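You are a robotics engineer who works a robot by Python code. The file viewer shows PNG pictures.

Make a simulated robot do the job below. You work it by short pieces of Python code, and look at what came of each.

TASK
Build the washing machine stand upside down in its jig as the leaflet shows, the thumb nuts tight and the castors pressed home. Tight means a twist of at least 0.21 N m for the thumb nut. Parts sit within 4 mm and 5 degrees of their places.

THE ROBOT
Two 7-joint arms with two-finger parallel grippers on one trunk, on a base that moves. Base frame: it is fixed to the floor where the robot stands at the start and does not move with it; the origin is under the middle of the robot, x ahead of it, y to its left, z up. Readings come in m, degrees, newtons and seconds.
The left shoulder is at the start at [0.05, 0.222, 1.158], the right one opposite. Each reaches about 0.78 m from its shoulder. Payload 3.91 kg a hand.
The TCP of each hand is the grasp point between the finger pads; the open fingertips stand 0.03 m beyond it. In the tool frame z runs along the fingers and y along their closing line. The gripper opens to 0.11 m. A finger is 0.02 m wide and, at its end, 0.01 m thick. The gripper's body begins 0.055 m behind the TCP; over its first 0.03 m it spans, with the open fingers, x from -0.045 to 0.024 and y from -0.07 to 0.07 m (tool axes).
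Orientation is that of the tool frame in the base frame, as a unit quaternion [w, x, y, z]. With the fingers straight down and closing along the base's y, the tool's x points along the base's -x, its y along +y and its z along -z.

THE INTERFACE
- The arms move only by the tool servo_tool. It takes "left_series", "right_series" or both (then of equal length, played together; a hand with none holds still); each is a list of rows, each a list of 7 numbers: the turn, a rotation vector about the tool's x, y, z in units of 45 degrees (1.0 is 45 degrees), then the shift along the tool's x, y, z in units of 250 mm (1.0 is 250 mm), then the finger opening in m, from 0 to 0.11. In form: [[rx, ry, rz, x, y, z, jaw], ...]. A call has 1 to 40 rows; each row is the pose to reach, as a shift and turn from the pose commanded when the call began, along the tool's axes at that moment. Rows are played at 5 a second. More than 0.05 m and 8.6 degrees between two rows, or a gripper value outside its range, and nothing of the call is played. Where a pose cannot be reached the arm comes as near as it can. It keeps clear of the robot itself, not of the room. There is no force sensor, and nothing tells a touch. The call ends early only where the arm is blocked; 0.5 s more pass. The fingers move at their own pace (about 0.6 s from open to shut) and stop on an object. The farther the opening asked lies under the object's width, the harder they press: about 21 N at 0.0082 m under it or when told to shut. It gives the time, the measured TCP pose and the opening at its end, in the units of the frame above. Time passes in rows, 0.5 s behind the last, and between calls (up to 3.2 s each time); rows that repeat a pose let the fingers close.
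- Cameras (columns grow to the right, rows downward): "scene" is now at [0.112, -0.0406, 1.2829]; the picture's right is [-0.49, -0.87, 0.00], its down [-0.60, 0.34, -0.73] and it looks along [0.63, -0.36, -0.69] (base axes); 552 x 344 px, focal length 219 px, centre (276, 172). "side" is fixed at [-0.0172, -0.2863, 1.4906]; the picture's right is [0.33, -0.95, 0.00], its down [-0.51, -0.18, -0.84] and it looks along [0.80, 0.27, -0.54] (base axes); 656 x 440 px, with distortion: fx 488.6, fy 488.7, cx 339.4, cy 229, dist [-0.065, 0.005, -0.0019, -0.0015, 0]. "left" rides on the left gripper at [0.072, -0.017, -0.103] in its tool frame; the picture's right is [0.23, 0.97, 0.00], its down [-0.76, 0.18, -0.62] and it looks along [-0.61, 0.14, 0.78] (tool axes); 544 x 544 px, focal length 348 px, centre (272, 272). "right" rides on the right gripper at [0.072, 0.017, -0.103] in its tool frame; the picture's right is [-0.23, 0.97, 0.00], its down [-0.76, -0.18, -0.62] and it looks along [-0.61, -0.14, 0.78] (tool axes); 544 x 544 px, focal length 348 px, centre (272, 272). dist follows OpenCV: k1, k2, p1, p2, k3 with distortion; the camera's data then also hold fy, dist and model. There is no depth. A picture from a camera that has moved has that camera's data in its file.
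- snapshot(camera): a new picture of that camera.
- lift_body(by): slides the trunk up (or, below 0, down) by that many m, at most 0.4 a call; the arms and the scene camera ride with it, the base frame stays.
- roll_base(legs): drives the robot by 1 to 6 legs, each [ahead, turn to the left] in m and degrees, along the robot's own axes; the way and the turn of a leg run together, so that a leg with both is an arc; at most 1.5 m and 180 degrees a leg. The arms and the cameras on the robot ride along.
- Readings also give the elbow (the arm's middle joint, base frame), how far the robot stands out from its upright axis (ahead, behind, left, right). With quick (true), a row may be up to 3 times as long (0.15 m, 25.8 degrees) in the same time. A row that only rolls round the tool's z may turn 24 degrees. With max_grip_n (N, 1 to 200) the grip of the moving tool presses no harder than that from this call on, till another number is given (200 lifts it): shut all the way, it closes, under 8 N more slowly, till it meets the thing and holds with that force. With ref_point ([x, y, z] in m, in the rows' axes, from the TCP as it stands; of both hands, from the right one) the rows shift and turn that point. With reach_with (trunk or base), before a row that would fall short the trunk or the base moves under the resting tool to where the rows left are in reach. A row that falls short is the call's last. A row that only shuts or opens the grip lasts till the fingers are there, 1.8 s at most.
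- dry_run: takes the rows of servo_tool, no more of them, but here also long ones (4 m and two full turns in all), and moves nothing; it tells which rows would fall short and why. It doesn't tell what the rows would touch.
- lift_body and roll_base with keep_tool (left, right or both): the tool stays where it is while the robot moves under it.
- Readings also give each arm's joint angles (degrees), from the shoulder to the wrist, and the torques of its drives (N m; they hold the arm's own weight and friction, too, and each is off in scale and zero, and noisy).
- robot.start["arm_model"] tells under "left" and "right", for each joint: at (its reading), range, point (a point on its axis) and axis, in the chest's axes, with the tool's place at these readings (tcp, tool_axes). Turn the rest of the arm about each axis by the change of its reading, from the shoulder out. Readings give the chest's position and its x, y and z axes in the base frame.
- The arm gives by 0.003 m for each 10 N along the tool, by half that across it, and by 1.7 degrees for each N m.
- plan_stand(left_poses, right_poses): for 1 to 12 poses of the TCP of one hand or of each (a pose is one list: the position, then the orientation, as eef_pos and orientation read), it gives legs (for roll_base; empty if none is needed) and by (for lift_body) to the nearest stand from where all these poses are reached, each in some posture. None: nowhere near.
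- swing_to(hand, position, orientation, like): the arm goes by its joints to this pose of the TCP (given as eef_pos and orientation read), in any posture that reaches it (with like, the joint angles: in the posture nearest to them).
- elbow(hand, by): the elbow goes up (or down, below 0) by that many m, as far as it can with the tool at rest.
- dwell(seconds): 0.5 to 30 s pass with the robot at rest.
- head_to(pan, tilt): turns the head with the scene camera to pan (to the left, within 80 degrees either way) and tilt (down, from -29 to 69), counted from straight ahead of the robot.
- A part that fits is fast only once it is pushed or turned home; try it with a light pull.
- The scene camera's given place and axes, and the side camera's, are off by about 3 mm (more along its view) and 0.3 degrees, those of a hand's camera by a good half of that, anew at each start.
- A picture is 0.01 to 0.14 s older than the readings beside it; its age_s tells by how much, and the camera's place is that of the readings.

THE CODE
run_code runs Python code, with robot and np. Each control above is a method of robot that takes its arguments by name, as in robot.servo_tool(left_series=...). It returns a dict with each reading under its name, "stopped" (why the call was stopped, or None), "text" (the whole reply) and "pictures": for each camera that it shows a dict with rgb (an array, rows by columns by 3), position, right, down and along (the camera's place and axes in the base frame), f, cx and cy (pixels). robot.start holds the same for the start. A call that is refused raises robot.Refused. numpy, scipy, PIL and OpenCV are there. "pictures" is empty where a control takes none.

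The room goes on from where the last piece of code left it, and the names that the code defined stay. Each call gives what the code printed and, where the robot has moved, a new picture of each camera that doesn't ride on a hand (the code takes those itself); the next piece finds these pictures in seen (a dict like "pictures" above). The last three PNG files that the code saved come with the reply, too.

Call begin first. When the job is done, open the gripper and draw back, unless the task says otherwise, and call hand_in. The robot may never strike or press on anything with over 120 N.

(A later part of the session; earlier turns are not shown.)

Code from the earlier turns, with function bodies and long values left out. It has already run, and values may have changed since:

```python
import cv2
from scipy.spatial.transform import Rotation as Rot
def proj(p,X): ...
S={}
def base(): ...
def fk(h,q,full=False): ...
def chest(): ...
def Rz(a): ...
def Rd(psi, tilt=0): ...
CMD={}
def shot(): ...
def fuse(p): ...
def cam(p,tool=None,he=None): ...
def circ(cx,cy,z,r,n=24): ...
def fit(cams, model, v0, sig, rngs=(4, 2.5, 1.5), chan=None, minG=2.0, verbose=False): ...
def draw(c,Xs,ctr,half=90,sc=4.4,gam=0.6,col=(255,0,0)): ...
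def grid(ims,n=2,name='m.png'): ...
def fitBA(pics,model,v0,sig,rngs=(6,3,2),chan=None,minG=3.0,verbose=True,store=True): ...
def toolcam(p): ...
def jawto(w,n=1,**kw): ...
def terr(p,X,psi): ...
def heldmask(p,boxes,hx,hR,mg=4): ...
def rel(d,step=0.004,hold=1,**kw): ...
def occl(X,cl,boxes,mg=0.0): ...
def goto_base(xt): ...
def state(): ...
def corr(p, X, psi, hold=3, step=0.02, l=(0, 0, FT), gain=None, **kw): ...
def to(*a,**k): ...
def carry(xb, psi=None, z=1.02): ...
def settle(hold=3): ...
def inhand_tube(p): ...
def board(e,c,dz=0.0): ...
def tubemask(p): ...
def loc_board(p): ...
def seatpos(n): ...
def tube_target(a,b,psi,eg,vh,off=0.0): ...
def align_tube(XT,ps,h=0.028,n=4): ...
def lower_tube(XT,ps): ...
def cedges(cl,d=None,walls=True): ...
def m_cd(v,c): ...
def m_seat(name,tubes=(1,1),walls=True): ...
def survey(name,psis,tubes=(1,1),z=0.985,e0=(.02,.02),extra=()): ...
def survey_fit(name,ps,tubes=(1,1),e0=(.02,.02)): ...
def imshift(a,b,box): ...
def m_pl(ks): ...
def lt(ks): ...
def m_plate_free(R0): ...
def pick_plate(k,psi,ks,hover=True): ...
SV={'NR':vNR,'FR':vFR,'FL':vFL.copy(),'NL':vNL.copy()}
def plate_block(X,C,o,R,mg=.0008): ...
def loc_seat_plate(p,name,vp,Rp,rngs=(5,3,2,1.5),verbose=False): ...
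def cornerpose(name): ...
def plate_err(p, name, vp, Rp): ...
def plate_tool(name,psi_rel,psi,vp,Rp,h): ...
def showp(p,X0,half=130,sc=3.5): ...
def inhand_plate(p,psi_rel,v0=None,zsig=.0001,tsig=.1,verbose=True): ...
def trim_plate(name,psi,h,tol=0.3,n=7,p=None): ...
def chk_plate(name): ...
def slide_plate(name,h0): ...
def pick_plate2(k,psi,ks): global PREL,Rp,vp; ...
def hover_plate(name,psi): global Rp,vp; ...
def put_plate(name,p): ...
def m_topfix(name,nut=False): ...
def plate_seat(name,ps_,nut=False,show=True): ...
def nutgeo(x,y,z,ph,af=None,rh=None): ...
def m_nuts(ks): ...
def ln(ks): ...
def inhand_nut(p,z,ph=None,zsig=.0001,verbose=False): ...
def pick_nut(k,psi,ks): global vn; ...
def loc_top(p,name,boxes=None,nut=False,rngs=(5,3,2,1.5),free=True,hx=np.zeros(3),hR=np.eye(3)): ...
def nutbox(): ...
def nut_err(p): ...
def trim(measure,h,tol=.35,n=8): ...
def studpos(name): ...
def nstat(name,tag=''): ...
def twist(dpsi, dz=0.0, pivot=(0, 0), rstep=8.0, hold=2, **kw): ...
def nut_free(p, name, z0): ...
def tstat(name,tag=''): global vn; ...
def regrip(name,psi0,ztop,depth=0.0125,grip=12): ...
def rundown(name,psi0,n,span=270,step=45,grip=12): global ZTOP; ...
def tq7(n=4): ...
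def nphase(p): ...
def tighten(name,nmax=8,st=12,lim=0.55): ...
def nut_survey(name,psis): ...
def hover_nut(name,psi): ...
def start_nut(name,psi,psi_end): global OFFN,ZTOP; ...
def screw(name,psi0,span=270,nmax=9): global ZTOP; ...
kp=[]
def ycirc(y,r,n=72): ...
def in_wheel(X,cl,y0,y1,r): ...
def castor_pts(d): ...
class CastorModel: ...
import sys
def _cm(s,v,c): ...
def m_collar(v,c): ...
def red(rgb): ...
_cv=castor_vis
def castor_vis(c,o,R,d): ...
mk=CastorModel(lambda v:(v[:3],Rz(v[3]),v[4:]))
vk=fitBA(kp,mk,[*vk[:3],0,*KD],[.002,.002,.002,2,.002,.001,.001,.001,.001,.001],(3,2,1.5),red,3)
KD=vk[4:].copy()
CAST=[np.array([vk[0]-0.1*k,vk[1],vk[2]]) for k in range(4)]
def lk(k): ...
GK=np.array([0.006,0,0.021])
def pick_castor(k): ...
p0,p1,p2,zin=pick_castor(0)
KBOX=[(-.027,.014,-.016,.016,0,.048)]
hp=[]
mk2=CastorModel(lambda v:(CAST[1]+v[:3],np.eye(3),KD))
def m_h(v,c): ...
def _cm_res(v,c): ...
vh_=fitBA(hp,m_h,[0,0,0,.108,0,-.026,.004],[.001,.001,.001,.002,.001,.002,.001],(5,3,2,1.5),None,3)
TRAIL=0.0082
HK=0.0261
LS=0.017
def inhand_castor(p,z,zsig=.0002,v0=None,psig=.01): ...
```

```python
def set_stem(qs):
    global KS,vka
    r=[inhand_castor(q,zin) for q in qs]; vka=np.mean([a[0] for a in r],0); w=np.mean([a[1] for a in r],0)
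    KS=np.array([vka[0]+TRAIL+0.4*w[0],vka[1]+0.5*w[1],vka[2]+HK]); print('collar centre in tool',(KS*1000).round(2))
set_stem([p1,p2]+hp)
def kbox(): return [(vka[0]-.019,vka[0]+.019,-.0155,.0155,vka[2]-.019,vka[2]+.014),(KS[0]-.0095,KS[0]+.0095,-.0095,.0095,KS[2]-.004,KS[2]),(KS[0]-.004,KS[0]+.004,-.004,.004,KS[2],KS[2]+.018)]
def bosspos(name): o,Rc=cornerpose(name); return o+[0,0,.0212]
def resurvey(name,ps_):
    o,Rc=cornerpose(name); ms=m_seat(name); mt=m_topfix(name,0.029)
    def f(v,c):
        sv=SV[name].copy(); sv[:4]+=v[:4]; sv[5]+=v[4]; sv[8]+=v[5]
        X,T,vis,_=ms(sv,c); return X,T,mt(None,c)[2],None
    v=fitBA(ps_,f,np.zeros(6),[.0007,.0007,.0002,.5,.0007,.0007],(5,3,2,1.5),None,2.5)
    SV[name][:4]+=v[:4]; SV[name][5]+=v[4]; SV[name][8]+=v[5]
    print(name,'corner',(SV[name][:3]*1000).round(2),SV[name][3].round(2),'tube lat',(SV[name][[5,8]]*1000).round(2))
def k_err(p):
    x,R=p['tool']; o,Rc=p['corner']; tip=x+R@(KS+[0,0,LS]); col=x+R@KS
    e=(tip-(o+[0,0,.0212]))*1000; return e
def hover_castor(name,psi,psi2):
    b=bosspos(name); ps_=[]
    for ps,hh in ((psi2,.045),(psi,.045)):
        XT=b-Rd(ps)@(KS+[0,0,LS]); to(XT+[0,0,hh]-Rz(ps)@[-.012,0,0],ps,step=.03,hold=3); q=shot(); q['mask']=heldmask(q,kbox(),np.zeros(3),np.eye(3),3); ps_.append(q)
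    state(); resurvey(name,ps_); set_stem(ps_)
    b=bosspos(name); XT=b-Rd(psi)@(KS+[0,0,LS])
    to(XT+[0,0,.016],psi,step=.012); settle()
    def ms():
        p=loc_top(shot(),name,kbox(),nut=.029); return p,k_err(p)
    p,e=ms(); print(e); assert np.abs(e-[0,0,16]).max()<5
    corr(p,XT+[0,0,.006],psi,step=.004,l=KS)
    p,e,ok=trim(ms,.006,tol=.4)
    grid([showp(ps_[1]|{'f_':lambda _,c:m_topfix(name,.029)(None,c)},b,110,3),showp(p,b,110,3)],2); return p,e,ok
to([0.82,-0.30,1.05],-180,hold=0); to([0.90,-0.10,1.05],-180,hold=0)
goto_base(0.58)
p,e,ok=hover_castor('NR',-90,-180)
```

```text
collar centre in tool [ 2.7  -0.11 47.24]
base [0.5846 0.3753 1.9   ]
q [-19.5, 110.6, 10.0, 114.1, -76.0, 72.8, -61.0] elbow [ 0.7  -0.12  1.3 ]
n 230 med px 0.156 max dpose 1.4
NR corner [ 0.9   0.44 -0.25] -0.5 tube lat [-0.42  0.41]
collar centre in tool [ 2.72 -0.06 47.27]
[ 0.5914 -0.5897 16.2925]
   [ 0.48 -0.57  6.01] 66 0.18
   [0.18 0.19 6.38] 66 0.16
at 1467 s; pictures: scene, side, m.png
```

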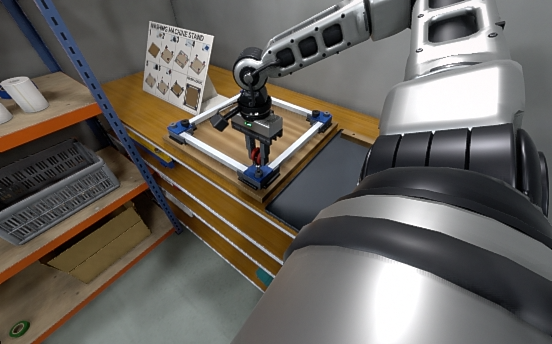

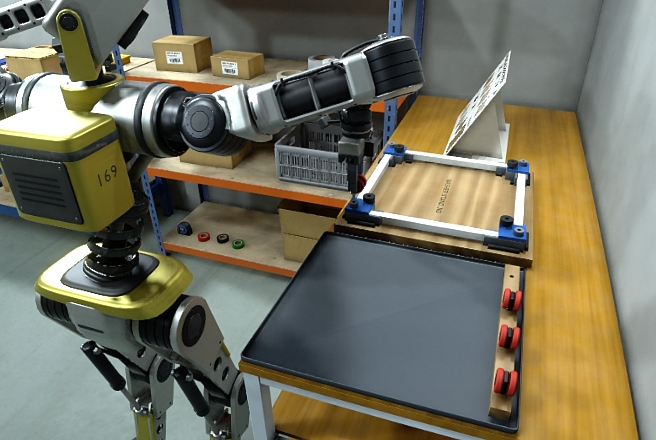

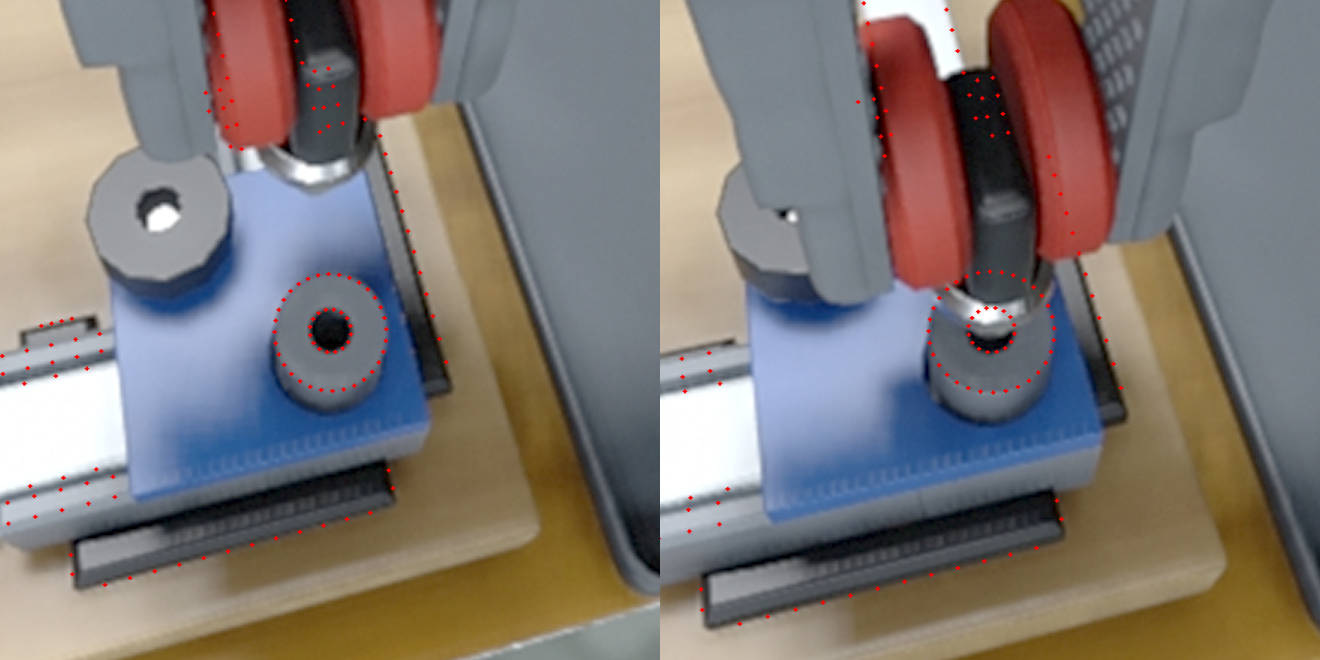

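```python
import inspect
name='NR'
def kms():
    p=loc_top(shot(),name,kbox(),nut=.029); return p,k_err(p)
def klog(tag=''):
    p,e=kms(); lag=(p['tool'][0]-CMD['right'][0])*1000
    v,w,_,_=inhand_castor(p,zin,zsig=.002,v0=vka)
    print(tag,'err',e.round(2),'lag',lag.round(2),'w',round(S['right_width'],4),'inhand',(v*1000).round(2),fitBA.last[1:] if 0 else '')
    return p,e,lag
p,e,lag0=klog('start'); PS=[p]
for d in (.004,.003,.002):
    rel([0,0,-d],step=.002,hold=2); p,e,lag=klog(d); PS.append(p)
b=bosspos(name)
grid([showp(q,b,110,3) for q in PS],2)
print(S['right_joint torques'] if 'right_joint torques' in S else [k for k in S])
```

```text
start err [0.16 0.19 6.41] lag [ 1.05 -1.07  0.71] w 0.0291 inhand [-5.11 -0.15 21.18] 
0.004 err [0.35 2.23 3.04] lag [1.07 0.59 1.34] w 0.0291 inhand [-5.14 -0.16 21.25] 
0.003 err [ 0.06  0.04 -0.12] lag [ 0.96 -1.07  1.17] w 0.0291 inhand [-5.02 -0.12 21.07] 
0.002 err [-0.22  0.3  -2.06] lag [ 0.61 -1.02  1.23] w 0.0291 inhand [-5.13 -0.14 21.33] 
[7.31, 8.24, 4.95, -1.55, -0.03, -0.02, 0.0]
at 1470 s; pictures: scene, side, m.png
```

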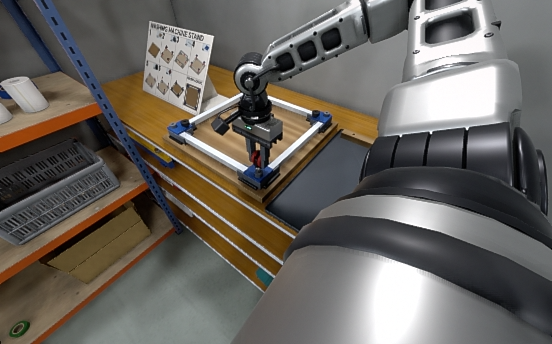

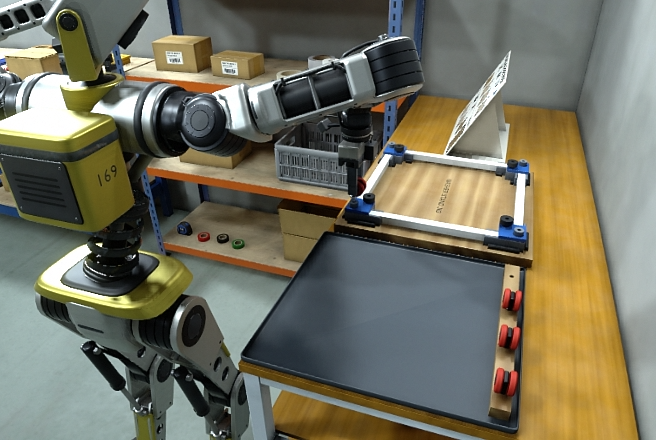

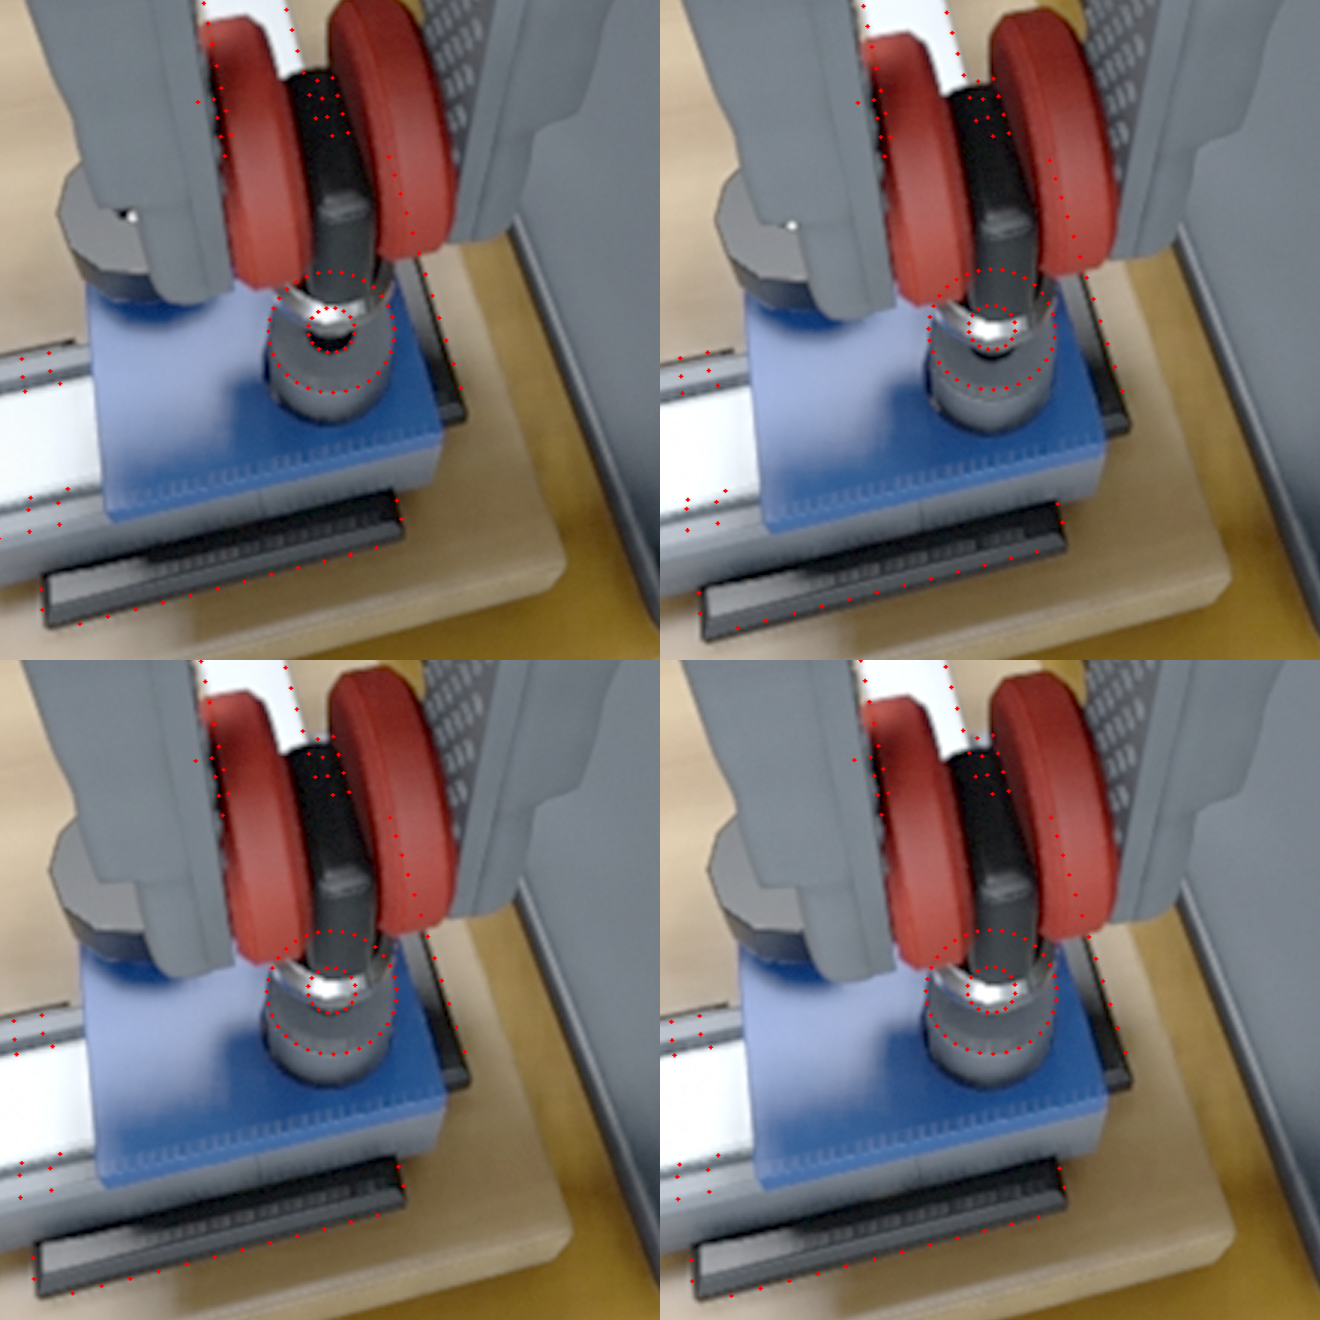

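```python
PS=[]
for i in range(8):
    rel([0,0,-.002],step=.002,hold=2); p,e,lag=klog(i); PS.append(p); print('    tq',S['right_joint torques'])
    if lag[2]-1.1>2.0 or np.hypot(*e[:2])>2.5 or e[2]<-16.5: break
grid([showp(q,b,110,3) for q in PS[-2:]],2)
```

```text
0 err [-0.38  0.27 -4.21] lag [ 0.64 -1.12  1.09] w 0.0291 inhand [-5.05 -0.12 21.15] 
    tq [7.2, 8.15, 5.29, -1.41, 0.01, 0.01, -0.03]
1 err [-0.37  0.4  -5.75] lag [ 0.62 -0.9   1.55] w 0.0291 inhand [-5.01 -0.11 21.1 ] 
    tq [7.43, 8.1, 5.13, -1.38, -0.04, 0.0, -0.05]
2 err [-0.37  0.3  -8.1 ] lag [ 0.71 -0.89  1.2 ] w 0.0291 inhand [-5.13 -0.14 21.36] 
    tq [7.01, 7.74, 4.97, -1.55, -0.01, -0.03, -0.03]
3 err [ -0.32   0.13 -10.84] lag [ 0.67 -1.09  0.46] w 0.0291 inhand [-5.12 -0.13 21.34] 
    tq [7.08, 8.07, 5.13, -1.61, 0.02, -0.01, -0.03]
4 err [ -0.12  -0.16 -12.62] lag [ 1.06 -1.4   0.68] w 0.0291 inhand [-5.05 -0.11 21.18] 
    tq [7.03, 8.12, 4.82, -1.49, -0.19, -0.09, 0.02]
5 err [ -0.01  -0.3  -14.55] lag [ 1.09 -1.54  0.74] w 0.0291 inhand [-5.02 -0.1  21.11] 
    tq [7.65, 7.78, 4.95, -1.47, -0.06, 0.03, -0.01]
6 err [  0.01  -0.32 -16.43] lag [ 1.07 -1.51  0.87] w 0.0291 inhand [-4.98 -0.08 21.07] 
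    tq [7.3, 8.01, 5.1, -1.52, -0.01, 0.02, -0.06]
7 err [ -0.12  -0.03 -17.3 ] lag [ 0.85 -1.1   2.  ] w 0.0291 inhand [-5.04 -0.07 21.12] 
    tq [6.86, 7.18, 4.48, -0.82, 0.1, -0.02, -0.06]
at 1477 s; pictures: scene, side, m.png
```

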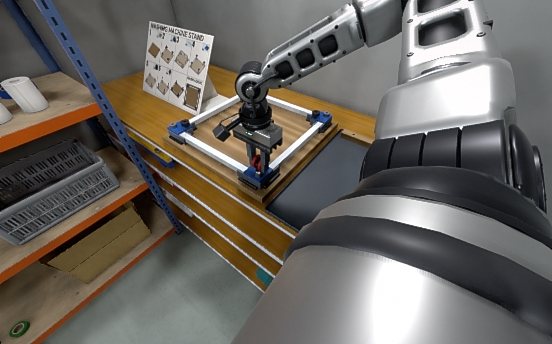

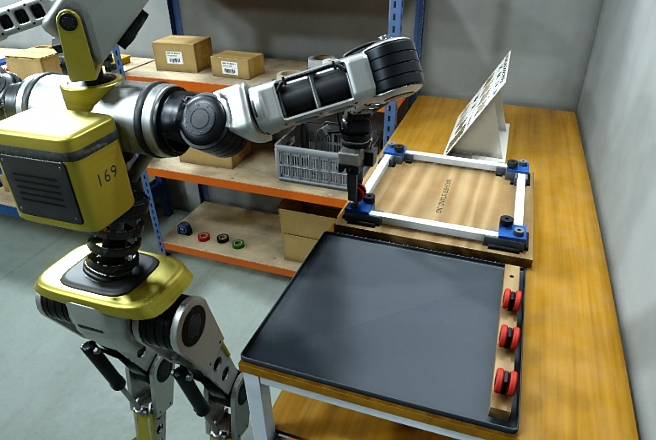

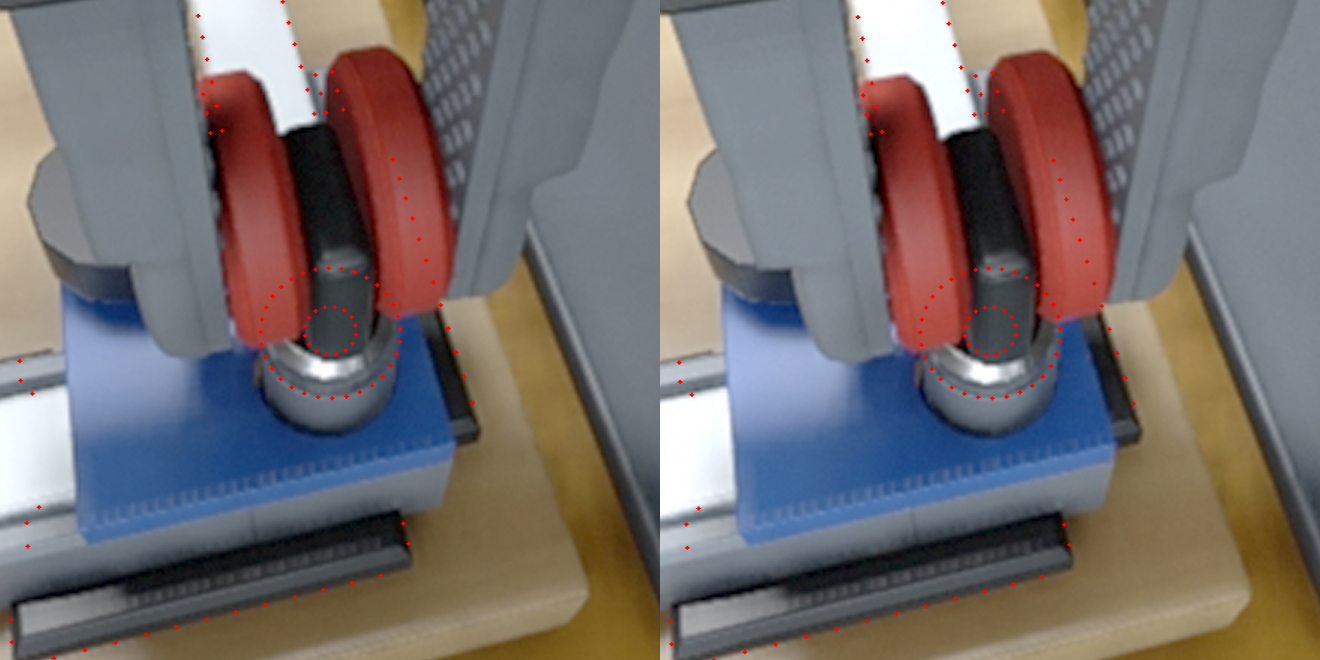

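```python
PS=[]
for i in range(4):
    rel([0,0,-.002],step=.002,hold=2); p,e,lag=klog(i); PS.append(p); print('    tq',S['right_joint torques'])
    if np.hypot(*e[:2])>2.5: break
grid([showp(q,b,70,4) for q in PS],2)
```

```text
0 err [ -0.12  -0.05 -17.33] lag [ 0.84 -1.2   3.97] w 0.0291 inhand [-4.94 -0.06 20.93] 
    tq [5.7, 6.57, 3.67, -0.88, 0.05, -0.4, -0.07]
  err [ 0.5 -1.1  5.3] [ 0.16  0.   -0.16]
1 err [ -0.07  -0.02 -17.26] lag [ 0.89 -1.17  6.04] w 0.0291 inhand [-5.   -0.07 21.07] 
    tq [4.73, 5.67, 3.12, -0.59, 0.02, -0.7, -0.05]
  err [ 0.6 -1.1  7.3] [-0.08 -0.08 -0.24]
2 err [ -0.06   0.06 -17.25] lag [ 0.86 -0.95  8.06] w 0.0291 inhand [-5.02 -0.09 21.1 ] 
    tq [3.11, 5.42, 2.42, -0.19, 0.06, -0.96, -0.01]
  err [ 0.6 -1.   9.1] [-0.24 -0.08 -0.16]
3 err [  0.07  -0.18 -17.68] lag [ 0.91 -1.03  9.63] w 0.0291 inhand [-5.01 -0.1  20.87] 
    tq [2.05, 5.11, 1.19, 0.16, 0.1, -1.37, -0.02]
at 1481 s; pictures: scene, side, m.png
```

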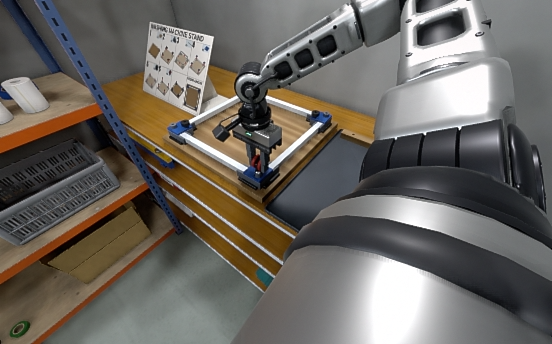

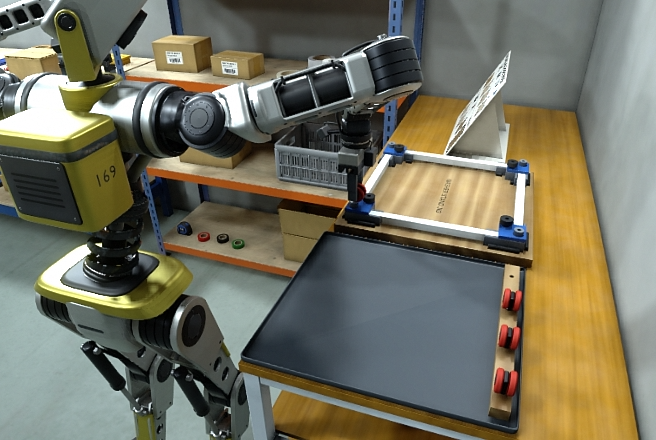

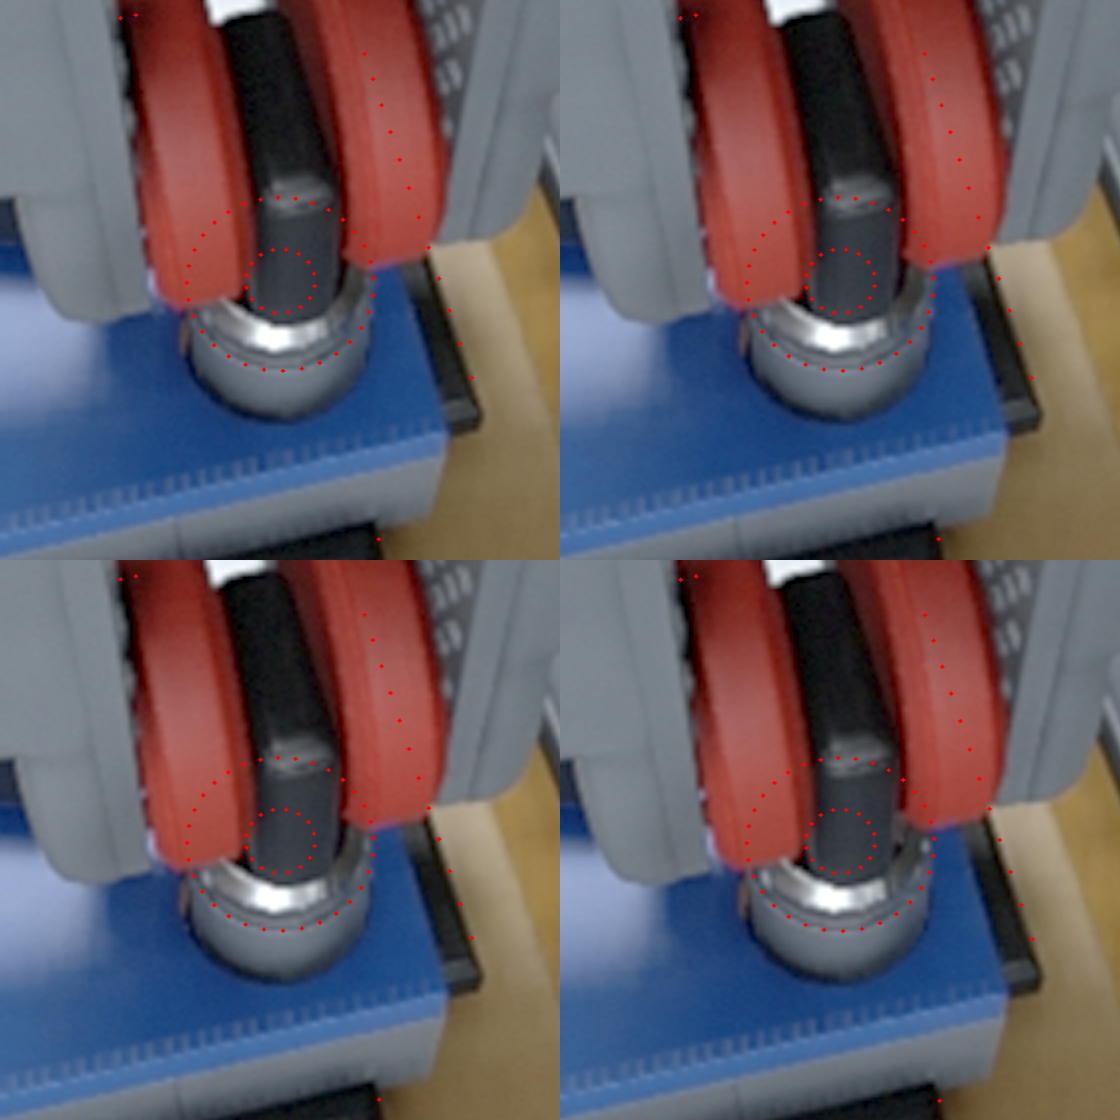

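```python
def jac(q,l=np.zeros(3)):
    c,A=chest(); q=np.array(q,float); J=np.zeros((6,7)); x0,R0=fk('right',q)
    for i in range(7):
        d=q.copy(); d[i]+=0.01; x,R=fk('right',d)
        J[:3,i]=A.T@((x+R@l)-(x0+R0@l))/np.radians(.01); J[3:,i]=A.T@Rot.from_matrix(R@R0.T).as_rotvec()/np.radians(.01)
    return J
TQ0=np.array([7.25,8.0,5.05,-1.5,-0.04,0,-0.03])
def force(t0=None):
    t0=TQ0 if t0 is None else t0
    J=jac(S['right_joint angles'],KS); d=np.array(S['right_joint torques'])-t0
    F=np.linalg.lstsq(J[:3].T,d,rcond=None)[0]; Fz=J[2]@d/(J[2]@J[2]); return F.round(1),round(Fz,1)
print(force(), jac(S['right_joint angles'],KS)[2].round(3))
PS=[]
for d in (.005,.004,.002,.002):
    rel([0,0,d],step=.003,hold=2); p,e,lag=klog(d); PS.append(p); print('    F',force())
grid([showp(q,b,70,4) for q in PS],2)
```

```text
(array([  3.4,   4.2, -21.3]), np.float64(-17.0)) [ 0.311  0.126  0.25  -0.05   0.001 -0.002  0.   ]
  err [ 0.6 -0.9  4.1] [-0.08 -0.08 -0.16]
0.005 err [  0.06  -0.18 -17.66] lag [ 0.9  -1.1   4.65] w 0.0291 inhand [-4.97 -0.08 20.79] 
    F (array([  1.5,   3.8, -12.5]), np.float64(-10.3))
0.004 err [  0.06  -0.1  -17.57] lag [ 0.88 -1.09  0.73] w 0.0291 inhand [-5.03 -0.07 20.88] 
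    F (array([-1. ,  2.2, -1.9]), np.float64(-2.7))
0.002 err [ -0.26   0.04 -17.12] lag [ 0.77 -0.88 -0.81] w 0.0291 inhand [-5.   -0.07 20.9 ] 
    F (array([0.8, 1.1, 3.3]), np.float64(4.2))
0.002 err [ -0.08   0.28 -15.26] lag [ 1.09 -1.11 -0.96] w 0.0291 inhand [-5.04 -0.08 20.99] 
    F (array([-0.2,  1. ,  5.2]), np.float64(5.1))
at 1484 s; pictures: scene, side, m.png
```

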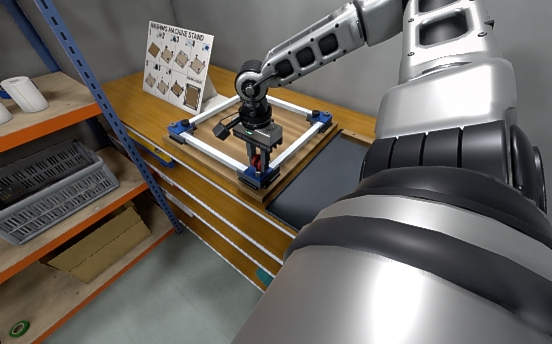

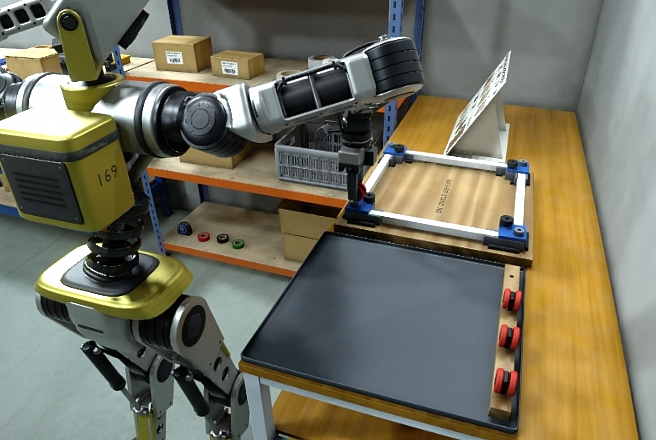

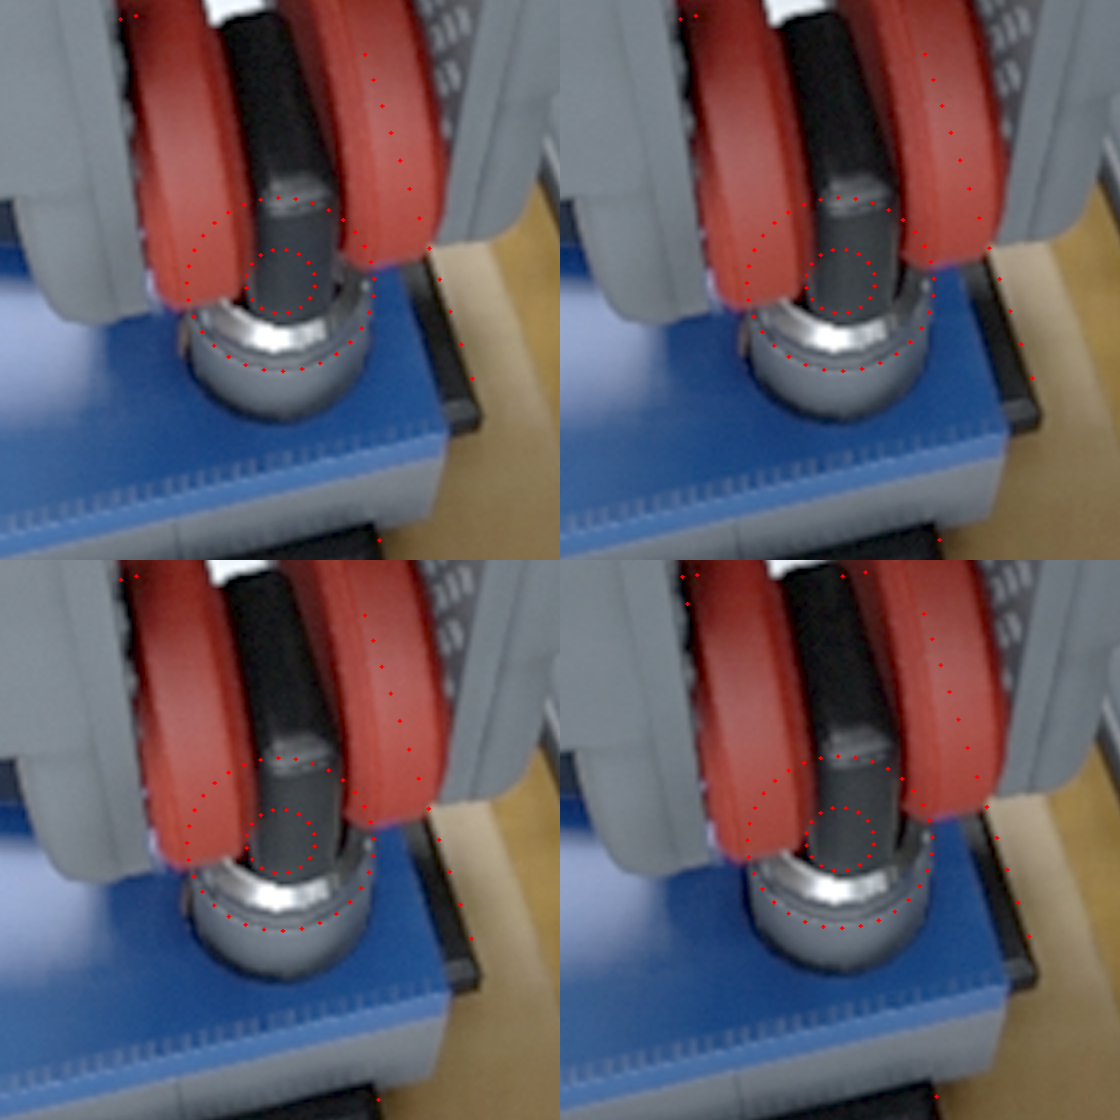

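```python
a,b_=PS[1],PS[3]
for d in (-.004,-.004):
    rel([0,0,d],step=.002,hold=2,quiet=True); p,e,lag=klog(d); print('    F',force())
rel([0,0,.004],step=.002,hold=2); p,e,lag=klog('relax')
jawto(0.042,2); p1=loc_top(shot(),name,kbox(),nut=.029)
rel([0,0,.045],step=.015,hold=2); p2=shot()
grid([showp(a,b,70,4),showp(b_,b,70,4),showp(p1,b,70,4),showp(p2|{'f_':p1['f_']},b,70,4)],2)
state()
```

```text
-0.004 err [ -0.13   0.08 -17.  ] lag [ 0.76 -0.85  1.3 ] w 0.0291 inhand [-5.01 -0.07 20.9 ] 
    F (array([ 2. , -0.4, -0.3]), np.float64(1.8))
-0.004 err [ -0.09   0.07 -17.02] lag [ 0.8  -0.83  5.28] w 0.0291 inhand [-5.1  -0.08 21.03] 
    F (array([ 2.7,  1.5, -8.5]), np.float64(-5.4))
relax err [ -0.05   0.07 -16.99] lag [ 0.88 -0.89  1.31] w 0.0291 inhand [-5.   -0.08 20.85] 
q [-24.3, 112.7, 10.9, 116.0, -77.1, 68.0, -57.7] elbow [ 0.71 -0.12  1.3 ]
at 1489 s; pictures: scene, side, m.png
```

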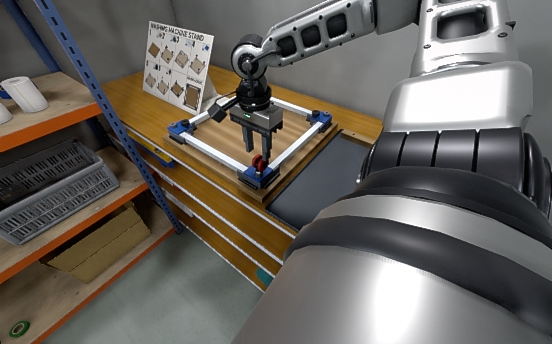

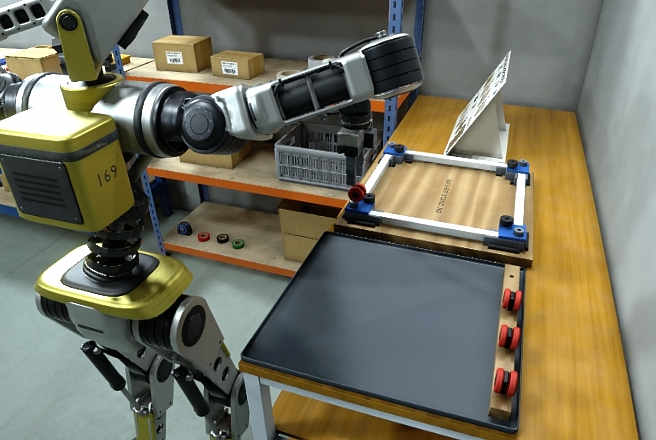

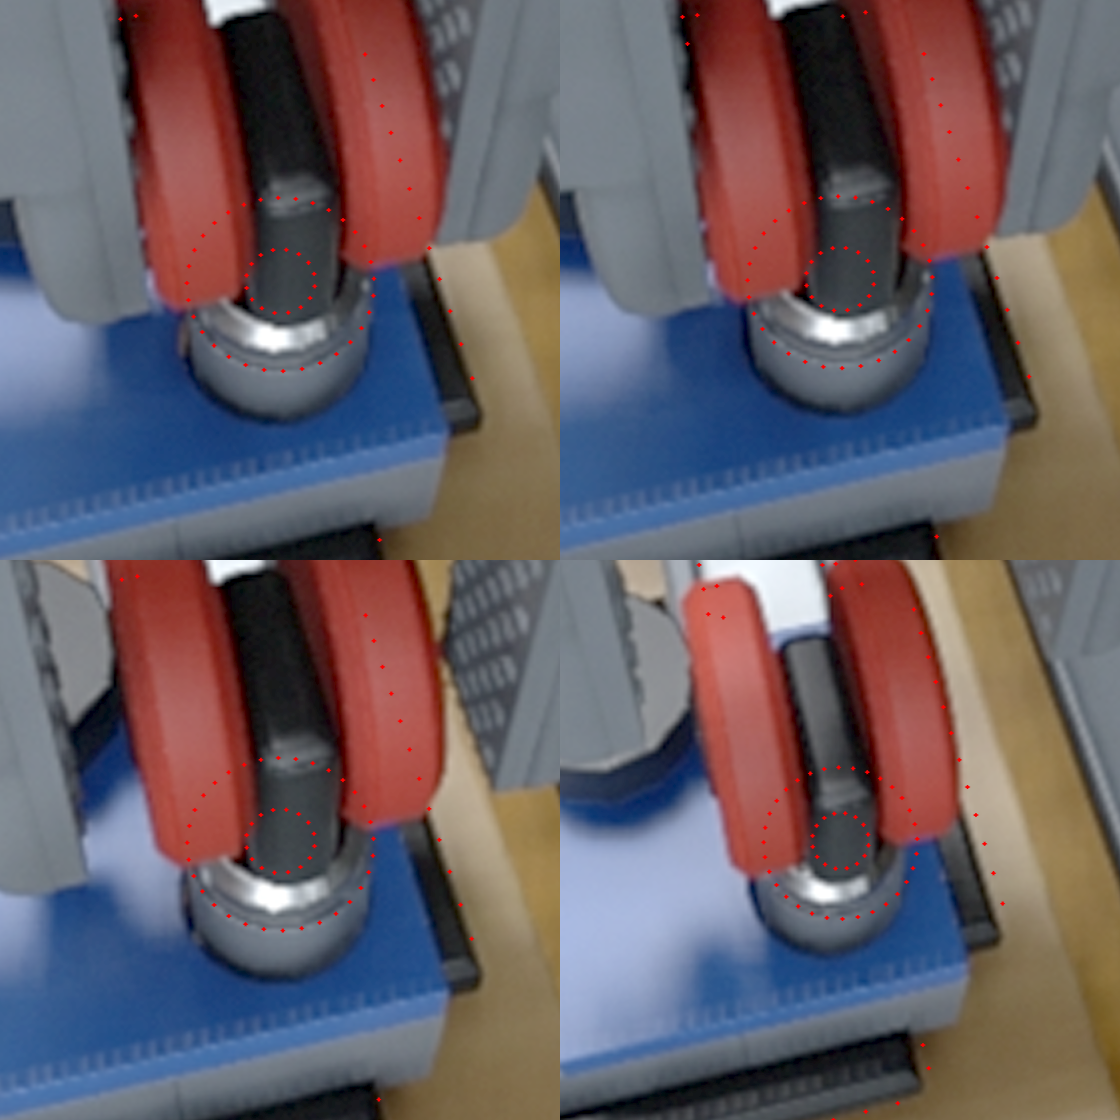

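```python
print(CAST, GK, HK, TRAIL)
carry(0.43,-180,z=1.05); print(base())
p0,p1,p2,zin=pick_castor(1); set_stem([p1,p2])
grid([showp(p0,CAST[1],110,3),cv2.resize(p2['rgb'],(660,660))],2)
```

```text
[array([ 0.8252, -0.3653,  0.9   ]), array([ 0.7252, -0.3653,  0.9   ]), array([ 0.6252, -0.3653,  0.9   ]), array([ 0.5252, -0.3653,  0.9   ])] [0.006 0.    0.021] 0.0261 0.0082
base [0.4246 0.37   1.5   ]
[0.4246 0.37   1.5   ]
q [38.8, 74.5, -15.7, 31.7, -116.7, 91.9, -49.8] elbow [ 0.56 -0.13  1.15]
(array([-0.97, -0.35,  0.48]), array([ 0.06, -0.1 ,  0.05])) (np.int64(127), np.float64(0.1967661843573987))
(array([-0.07,  1.88, -1.72]), array([ 0.05, -0.01,  0.04]))
at grip (array([ 0.08, -0.28, -0.06]), array([-0.03, -0.13,  0.01])) (np.int64(112), np.float64(0.2733723749142169))
width 0.0294
  lift lag -0.0 0.0294
  lift lag -0.4 0.0294
  lift lag -0.4 0.0294
collar centre in tool [ 1.93 -0.08 46.98]
Traceback (most recent call last):
  File "code116", line 4, in <module>
    grid([showp(p0,CAST[1],110,3),cv2.resize(p2['rgb'],(660,660))],2)
          ~~~~~^^^^^^^^^^^^^^^^^^
  File "code73", line 36, in showp
    r_=p['f_'](None,cam(p)); return draw(cam(p),r_[0][r_[2]],X0,half,sc)
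       ~^^^^^^
KeyError: 'f_'
at 1507 s; pictures: scene, side
```

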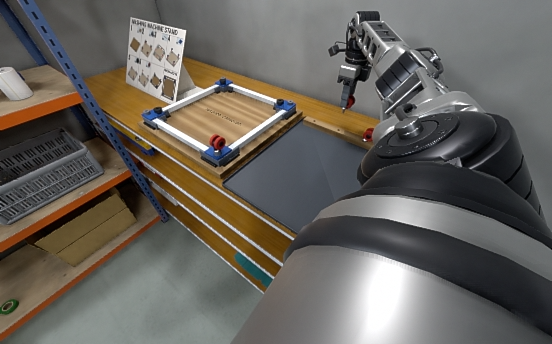

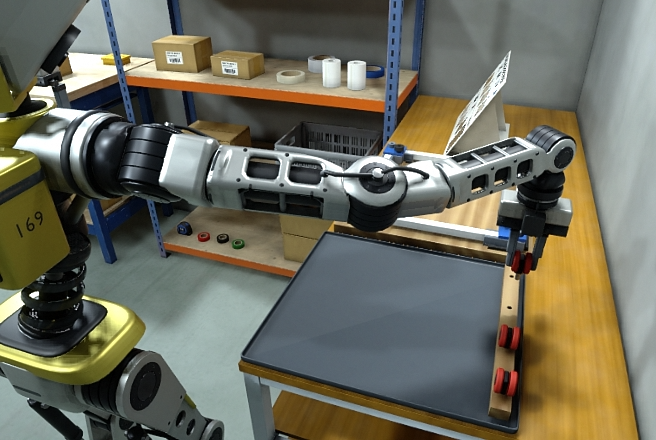

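```python
name='FR'
carry(0.76,-270,z=1.05); print(base())
b=bosspos(name); to([b[0],b[1],1.05],-300,hold=0); state()
p,e,ok=hover_castor(name,-360,-300); print(ok,e); state()
```

```text
base [0.7596 0.3716 0.    ]
[0.7596 0.3716 0.    ]
q [22.6, 111.3, -55.9, 56.3, -55.0, 76.9, 68.3] elbow [ 0.79 -0.13  1.3 ]
q [13.2, 109.8, -52.8, 55.2, -50.3, 72.5, 127.6] elbow [ 0.8  -0.14  1.29]
n 241 med px 0.167 max dpose 1.2
FR corner [-0.43  1.2   0.22] -0.73 tube lat [-0.35  0.02]
collar centre in tool [ 2.22  0.04 47.12]
[ 0.513   0.2114 15.46  ]
   [-0.11 -0.4   5.94] 68 0.23
   [-1.92  1.8   5.71] 62 0.16
   [ 1.24 -0.18  6.3 ] 74 0.25
   [ 1.28 -0.64  6.53] 75 0.2
   [ 0.69 -0.55  6.49] 70 0.23
   [ 0.61 -0.43  6.49] 73 0.21
   [-0.24  0.39  6.32] 66 0.21
True [-0.2375  0.3894  6.3206]
q [14.2, 107.6, -59.0, 55.8, -48.1, 67.2, 125.8] elbow [ 0.8  -0.14  1.27]
at 1531 s; pictures: scene, side, m.png
```

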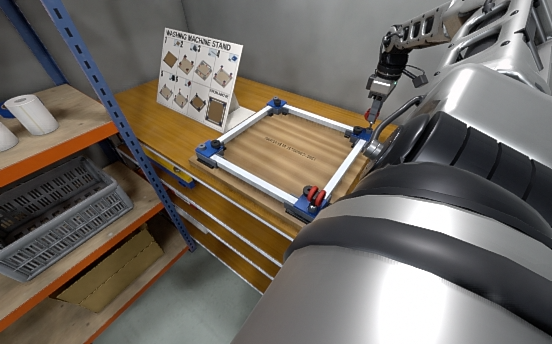

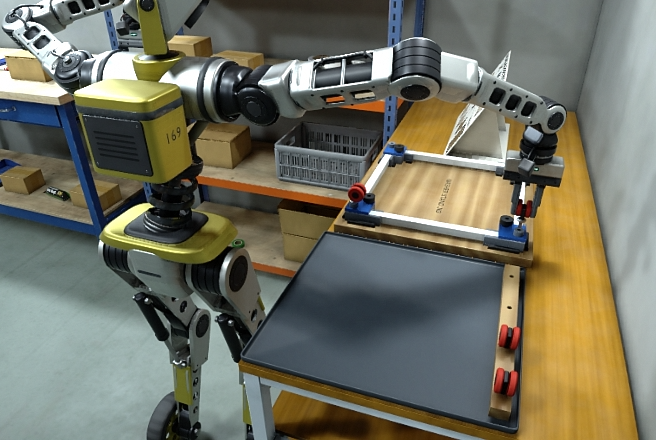

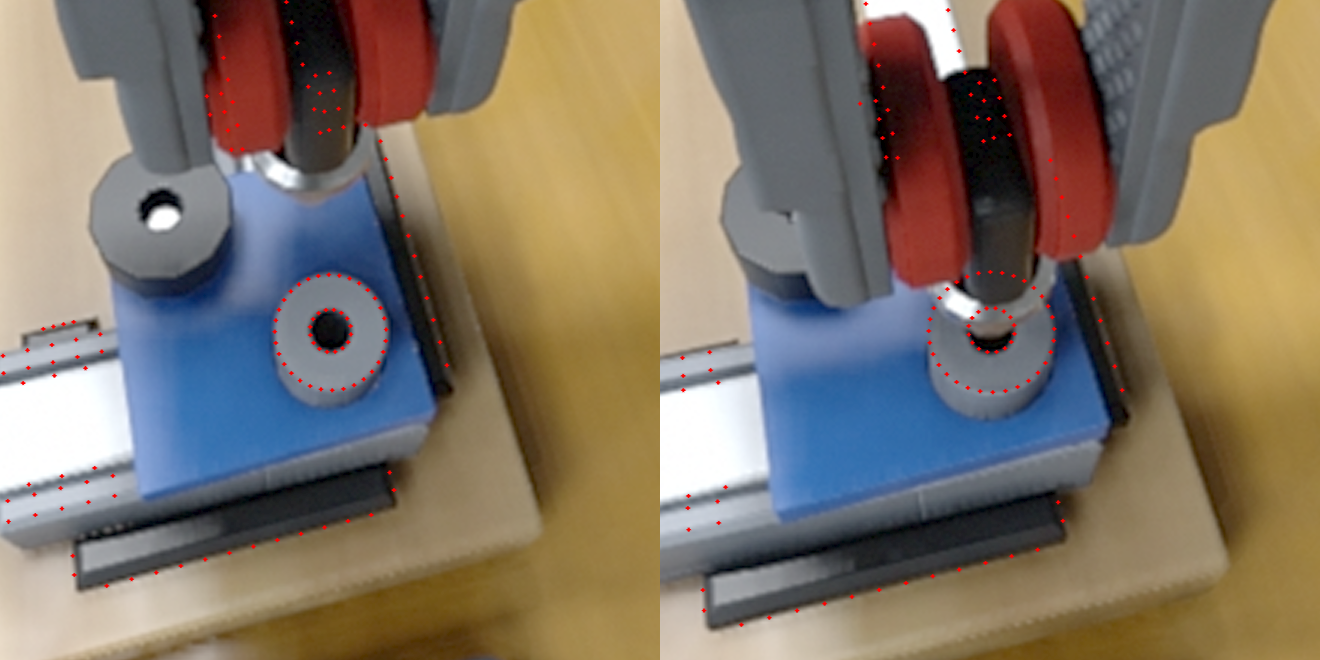

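```python
def insert_castor():
    global TQ0
    p,e,lag0=klog('start'); PS=[p]; TQ=[S['right_joint torques']]; l0=lag0[2]
    for i in range(16):
        d=.003 if e[2]>-12 else .002
        rel([0,0,-d],step=.002,hold=2,quiet=True); p,e,lag=klog(i); PS.append(p)
        if lag[2]-l0<1.0: TQ.append(S['right_joint torques'])
        if lag[2]-l0>2.2 or np.hypot(*e[:2])>2.6 or e[2]<-16.7: break
    TQ0=np.mean(TQ,0)
    if e[2]>-16: print('STOPPED EARLY'); return PS,False,l0
    for i in range(6):
        rel([0,0,-.002],step=.002,hold=2,quiet=True); p,e,lag=klog('press'); print('    F',force())
        if lag[2]-l0>8.2: break
    PS.append(p); return PS,True,l0
PS,ok,l0=insert_castor(); print(ok)
grid([showp(q,b,70,4) for q in (PS[2],PS[-1])],2)
```

```text
start err [-0.21  0.38  6.31] lag [-0.8   1.34 -0.02] w 0.0294 inhand [-5.9  -0.13 21.13] 
0 err [-0.05  0.42  2.62] lag [-0.72  1.26 -0.71] w 0.0294 inhand [-5.9  -0.13 21.19] 
1 err [ 0.12  0.45 -0.19] lag [-0.61  1.32 -0.51] w 0.0294 inhand [-5.81 -0.12 21.05] 
2 err [-0.31  0.02 -2.14] lag [-0.83  1.12  0.53] w 0.0294 inhand [-5.73 -0.09 20.88] 
3 err [ 0.52  0.09 -7.07] lag [-0.24  0.98 -1.4 ] w 0.0294 inhand [-5.79 -0.12 21.03] 
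4 err [ 0.11 -0.11 -9.07] lag [-0.53  0.73 -0.4 ] w 0.0294 inhand [-5.76 -0.09 20.97] 
5 err [ -0.28  -0.54 -12.16] lag [-0.96  0.54 -0.48] w 0.0294 inhand [-5.74 -0.1  20.93] 
6 err [ -0.48  -0.74 -12.89] lag [-1.01  0.37  0.78] w 0.0294 inhand [-5.69 -0.09 20.9 ] 
7 err [ -0.33  -1.06 -15.7 ] lag [-0.86 -0.   -0.03] w 0.0294 inhand [-5.77 -0.11 20.97] 
8 err [  0.11  -0.55 -17.29] lag [-0.5   0.66  0.38] w 0.0294 inhand [-5.74 -0.09 20.91] 
press err [ -0.02  -0.27 -17.29] lag [-0.58  0.92  2.38] w 0.0294 inhand [-5.74 -0.08 20.96] 
    F (array([-0.5,  0.2, -2.9]), np.float64(-3.1))
press err [ -0.01  -0.29 -17.33] lag [-0.57  0.94  4.34] w 0.0294 inhand [-5.76 -0.1  20.95] 
    F (array([ 0.4,  0.4, -8. ]), np.float64(-8.2))
press err [ -0.03  -0.3  -17.28] lag [-0.67  0.91  6.39] w 0.0294 inhand [-5.59 -0.05 20.65] 
    F (array([-0.4, -0.1, -9.3]), np.float64(-9.2))
press err [ -0.11  -0.34 -17.21] lag [-0.69  0.87  8.46] w 0.0294 inhand [-5.74 -0.1  20.95] 
    F (array([ -0.8,  -0.5, -12.3]), np.float64(-12.1))
True
at 1543 s; pictures: scene, side, m.png
```

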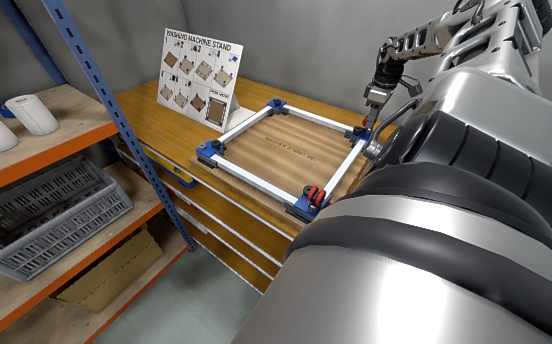

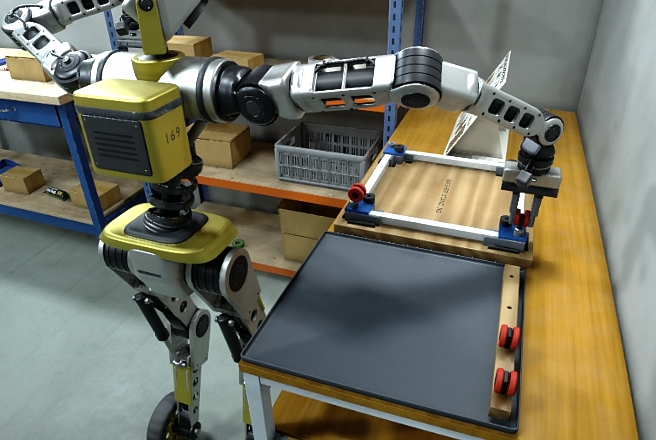

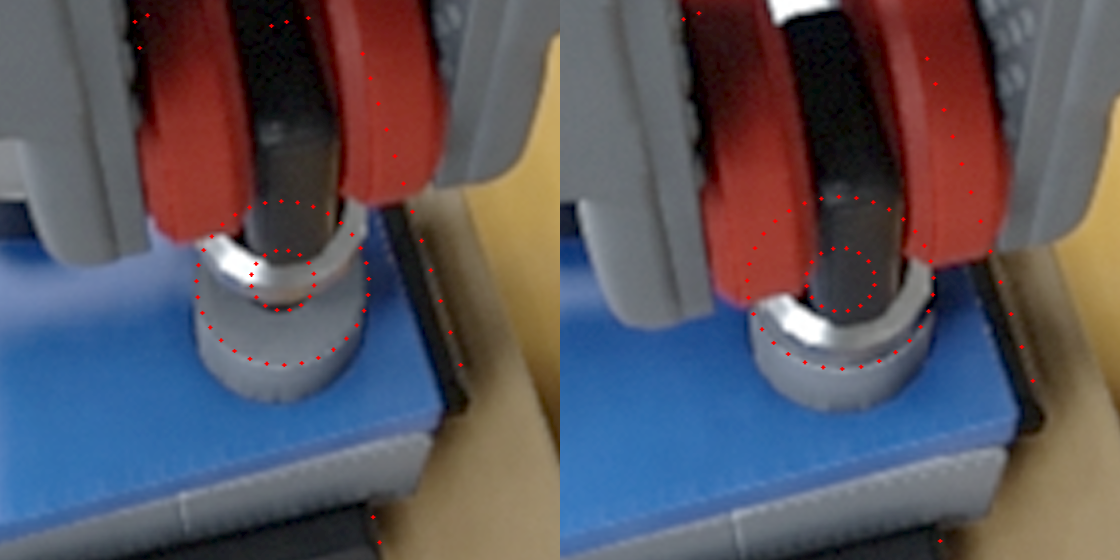

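```python
for i in range(4):
    rel([0,0,-.002],step=.002,hold=2,quiet=True); p,e,lag=klog('press'); F=force(); print('    F',F)
    if F[1]<-22: break
pA=p
grid([showp(q,b,70,4) for q in (PS[-1],pA)],2)
```

```text
press err [  0.19  -0.39 -17.87] lag [-0.51  0.84  9.8 ] w 0.0294 inhand [-5.82 -0.12 21.06] 
    F (array([ -0.8,  -1.2, -15.3]), np.float64(-14.6))
press err [  0.32  -0.52 -17.84] lag [-0.51  0.76 11.84] w 0.0294 inhand [-5.79 -0.13 21.01] 
    F (array([ -0.3,  -2. , -18.5]), np.float64(-17.2))
press err [  0.36  -0.62 -17.79] lag [-0.47  0.75 13.89] w 0.0294 inhand [-5.68 -0.09 20.85] 
    F (array([  1. ,  -3.5, -23. ]), np.float64(-20.6))
press err [  0.53  -0.59 -18.61] lag [-0.52  0.77 15.07] w 0.0294 inhand [-5.67 -0.11 20.06] 
    F (array([  0.9,  -3.6, -24.7]), np.float64(-22.3))
at 1547 s; pictures: scene, side, m.png
```

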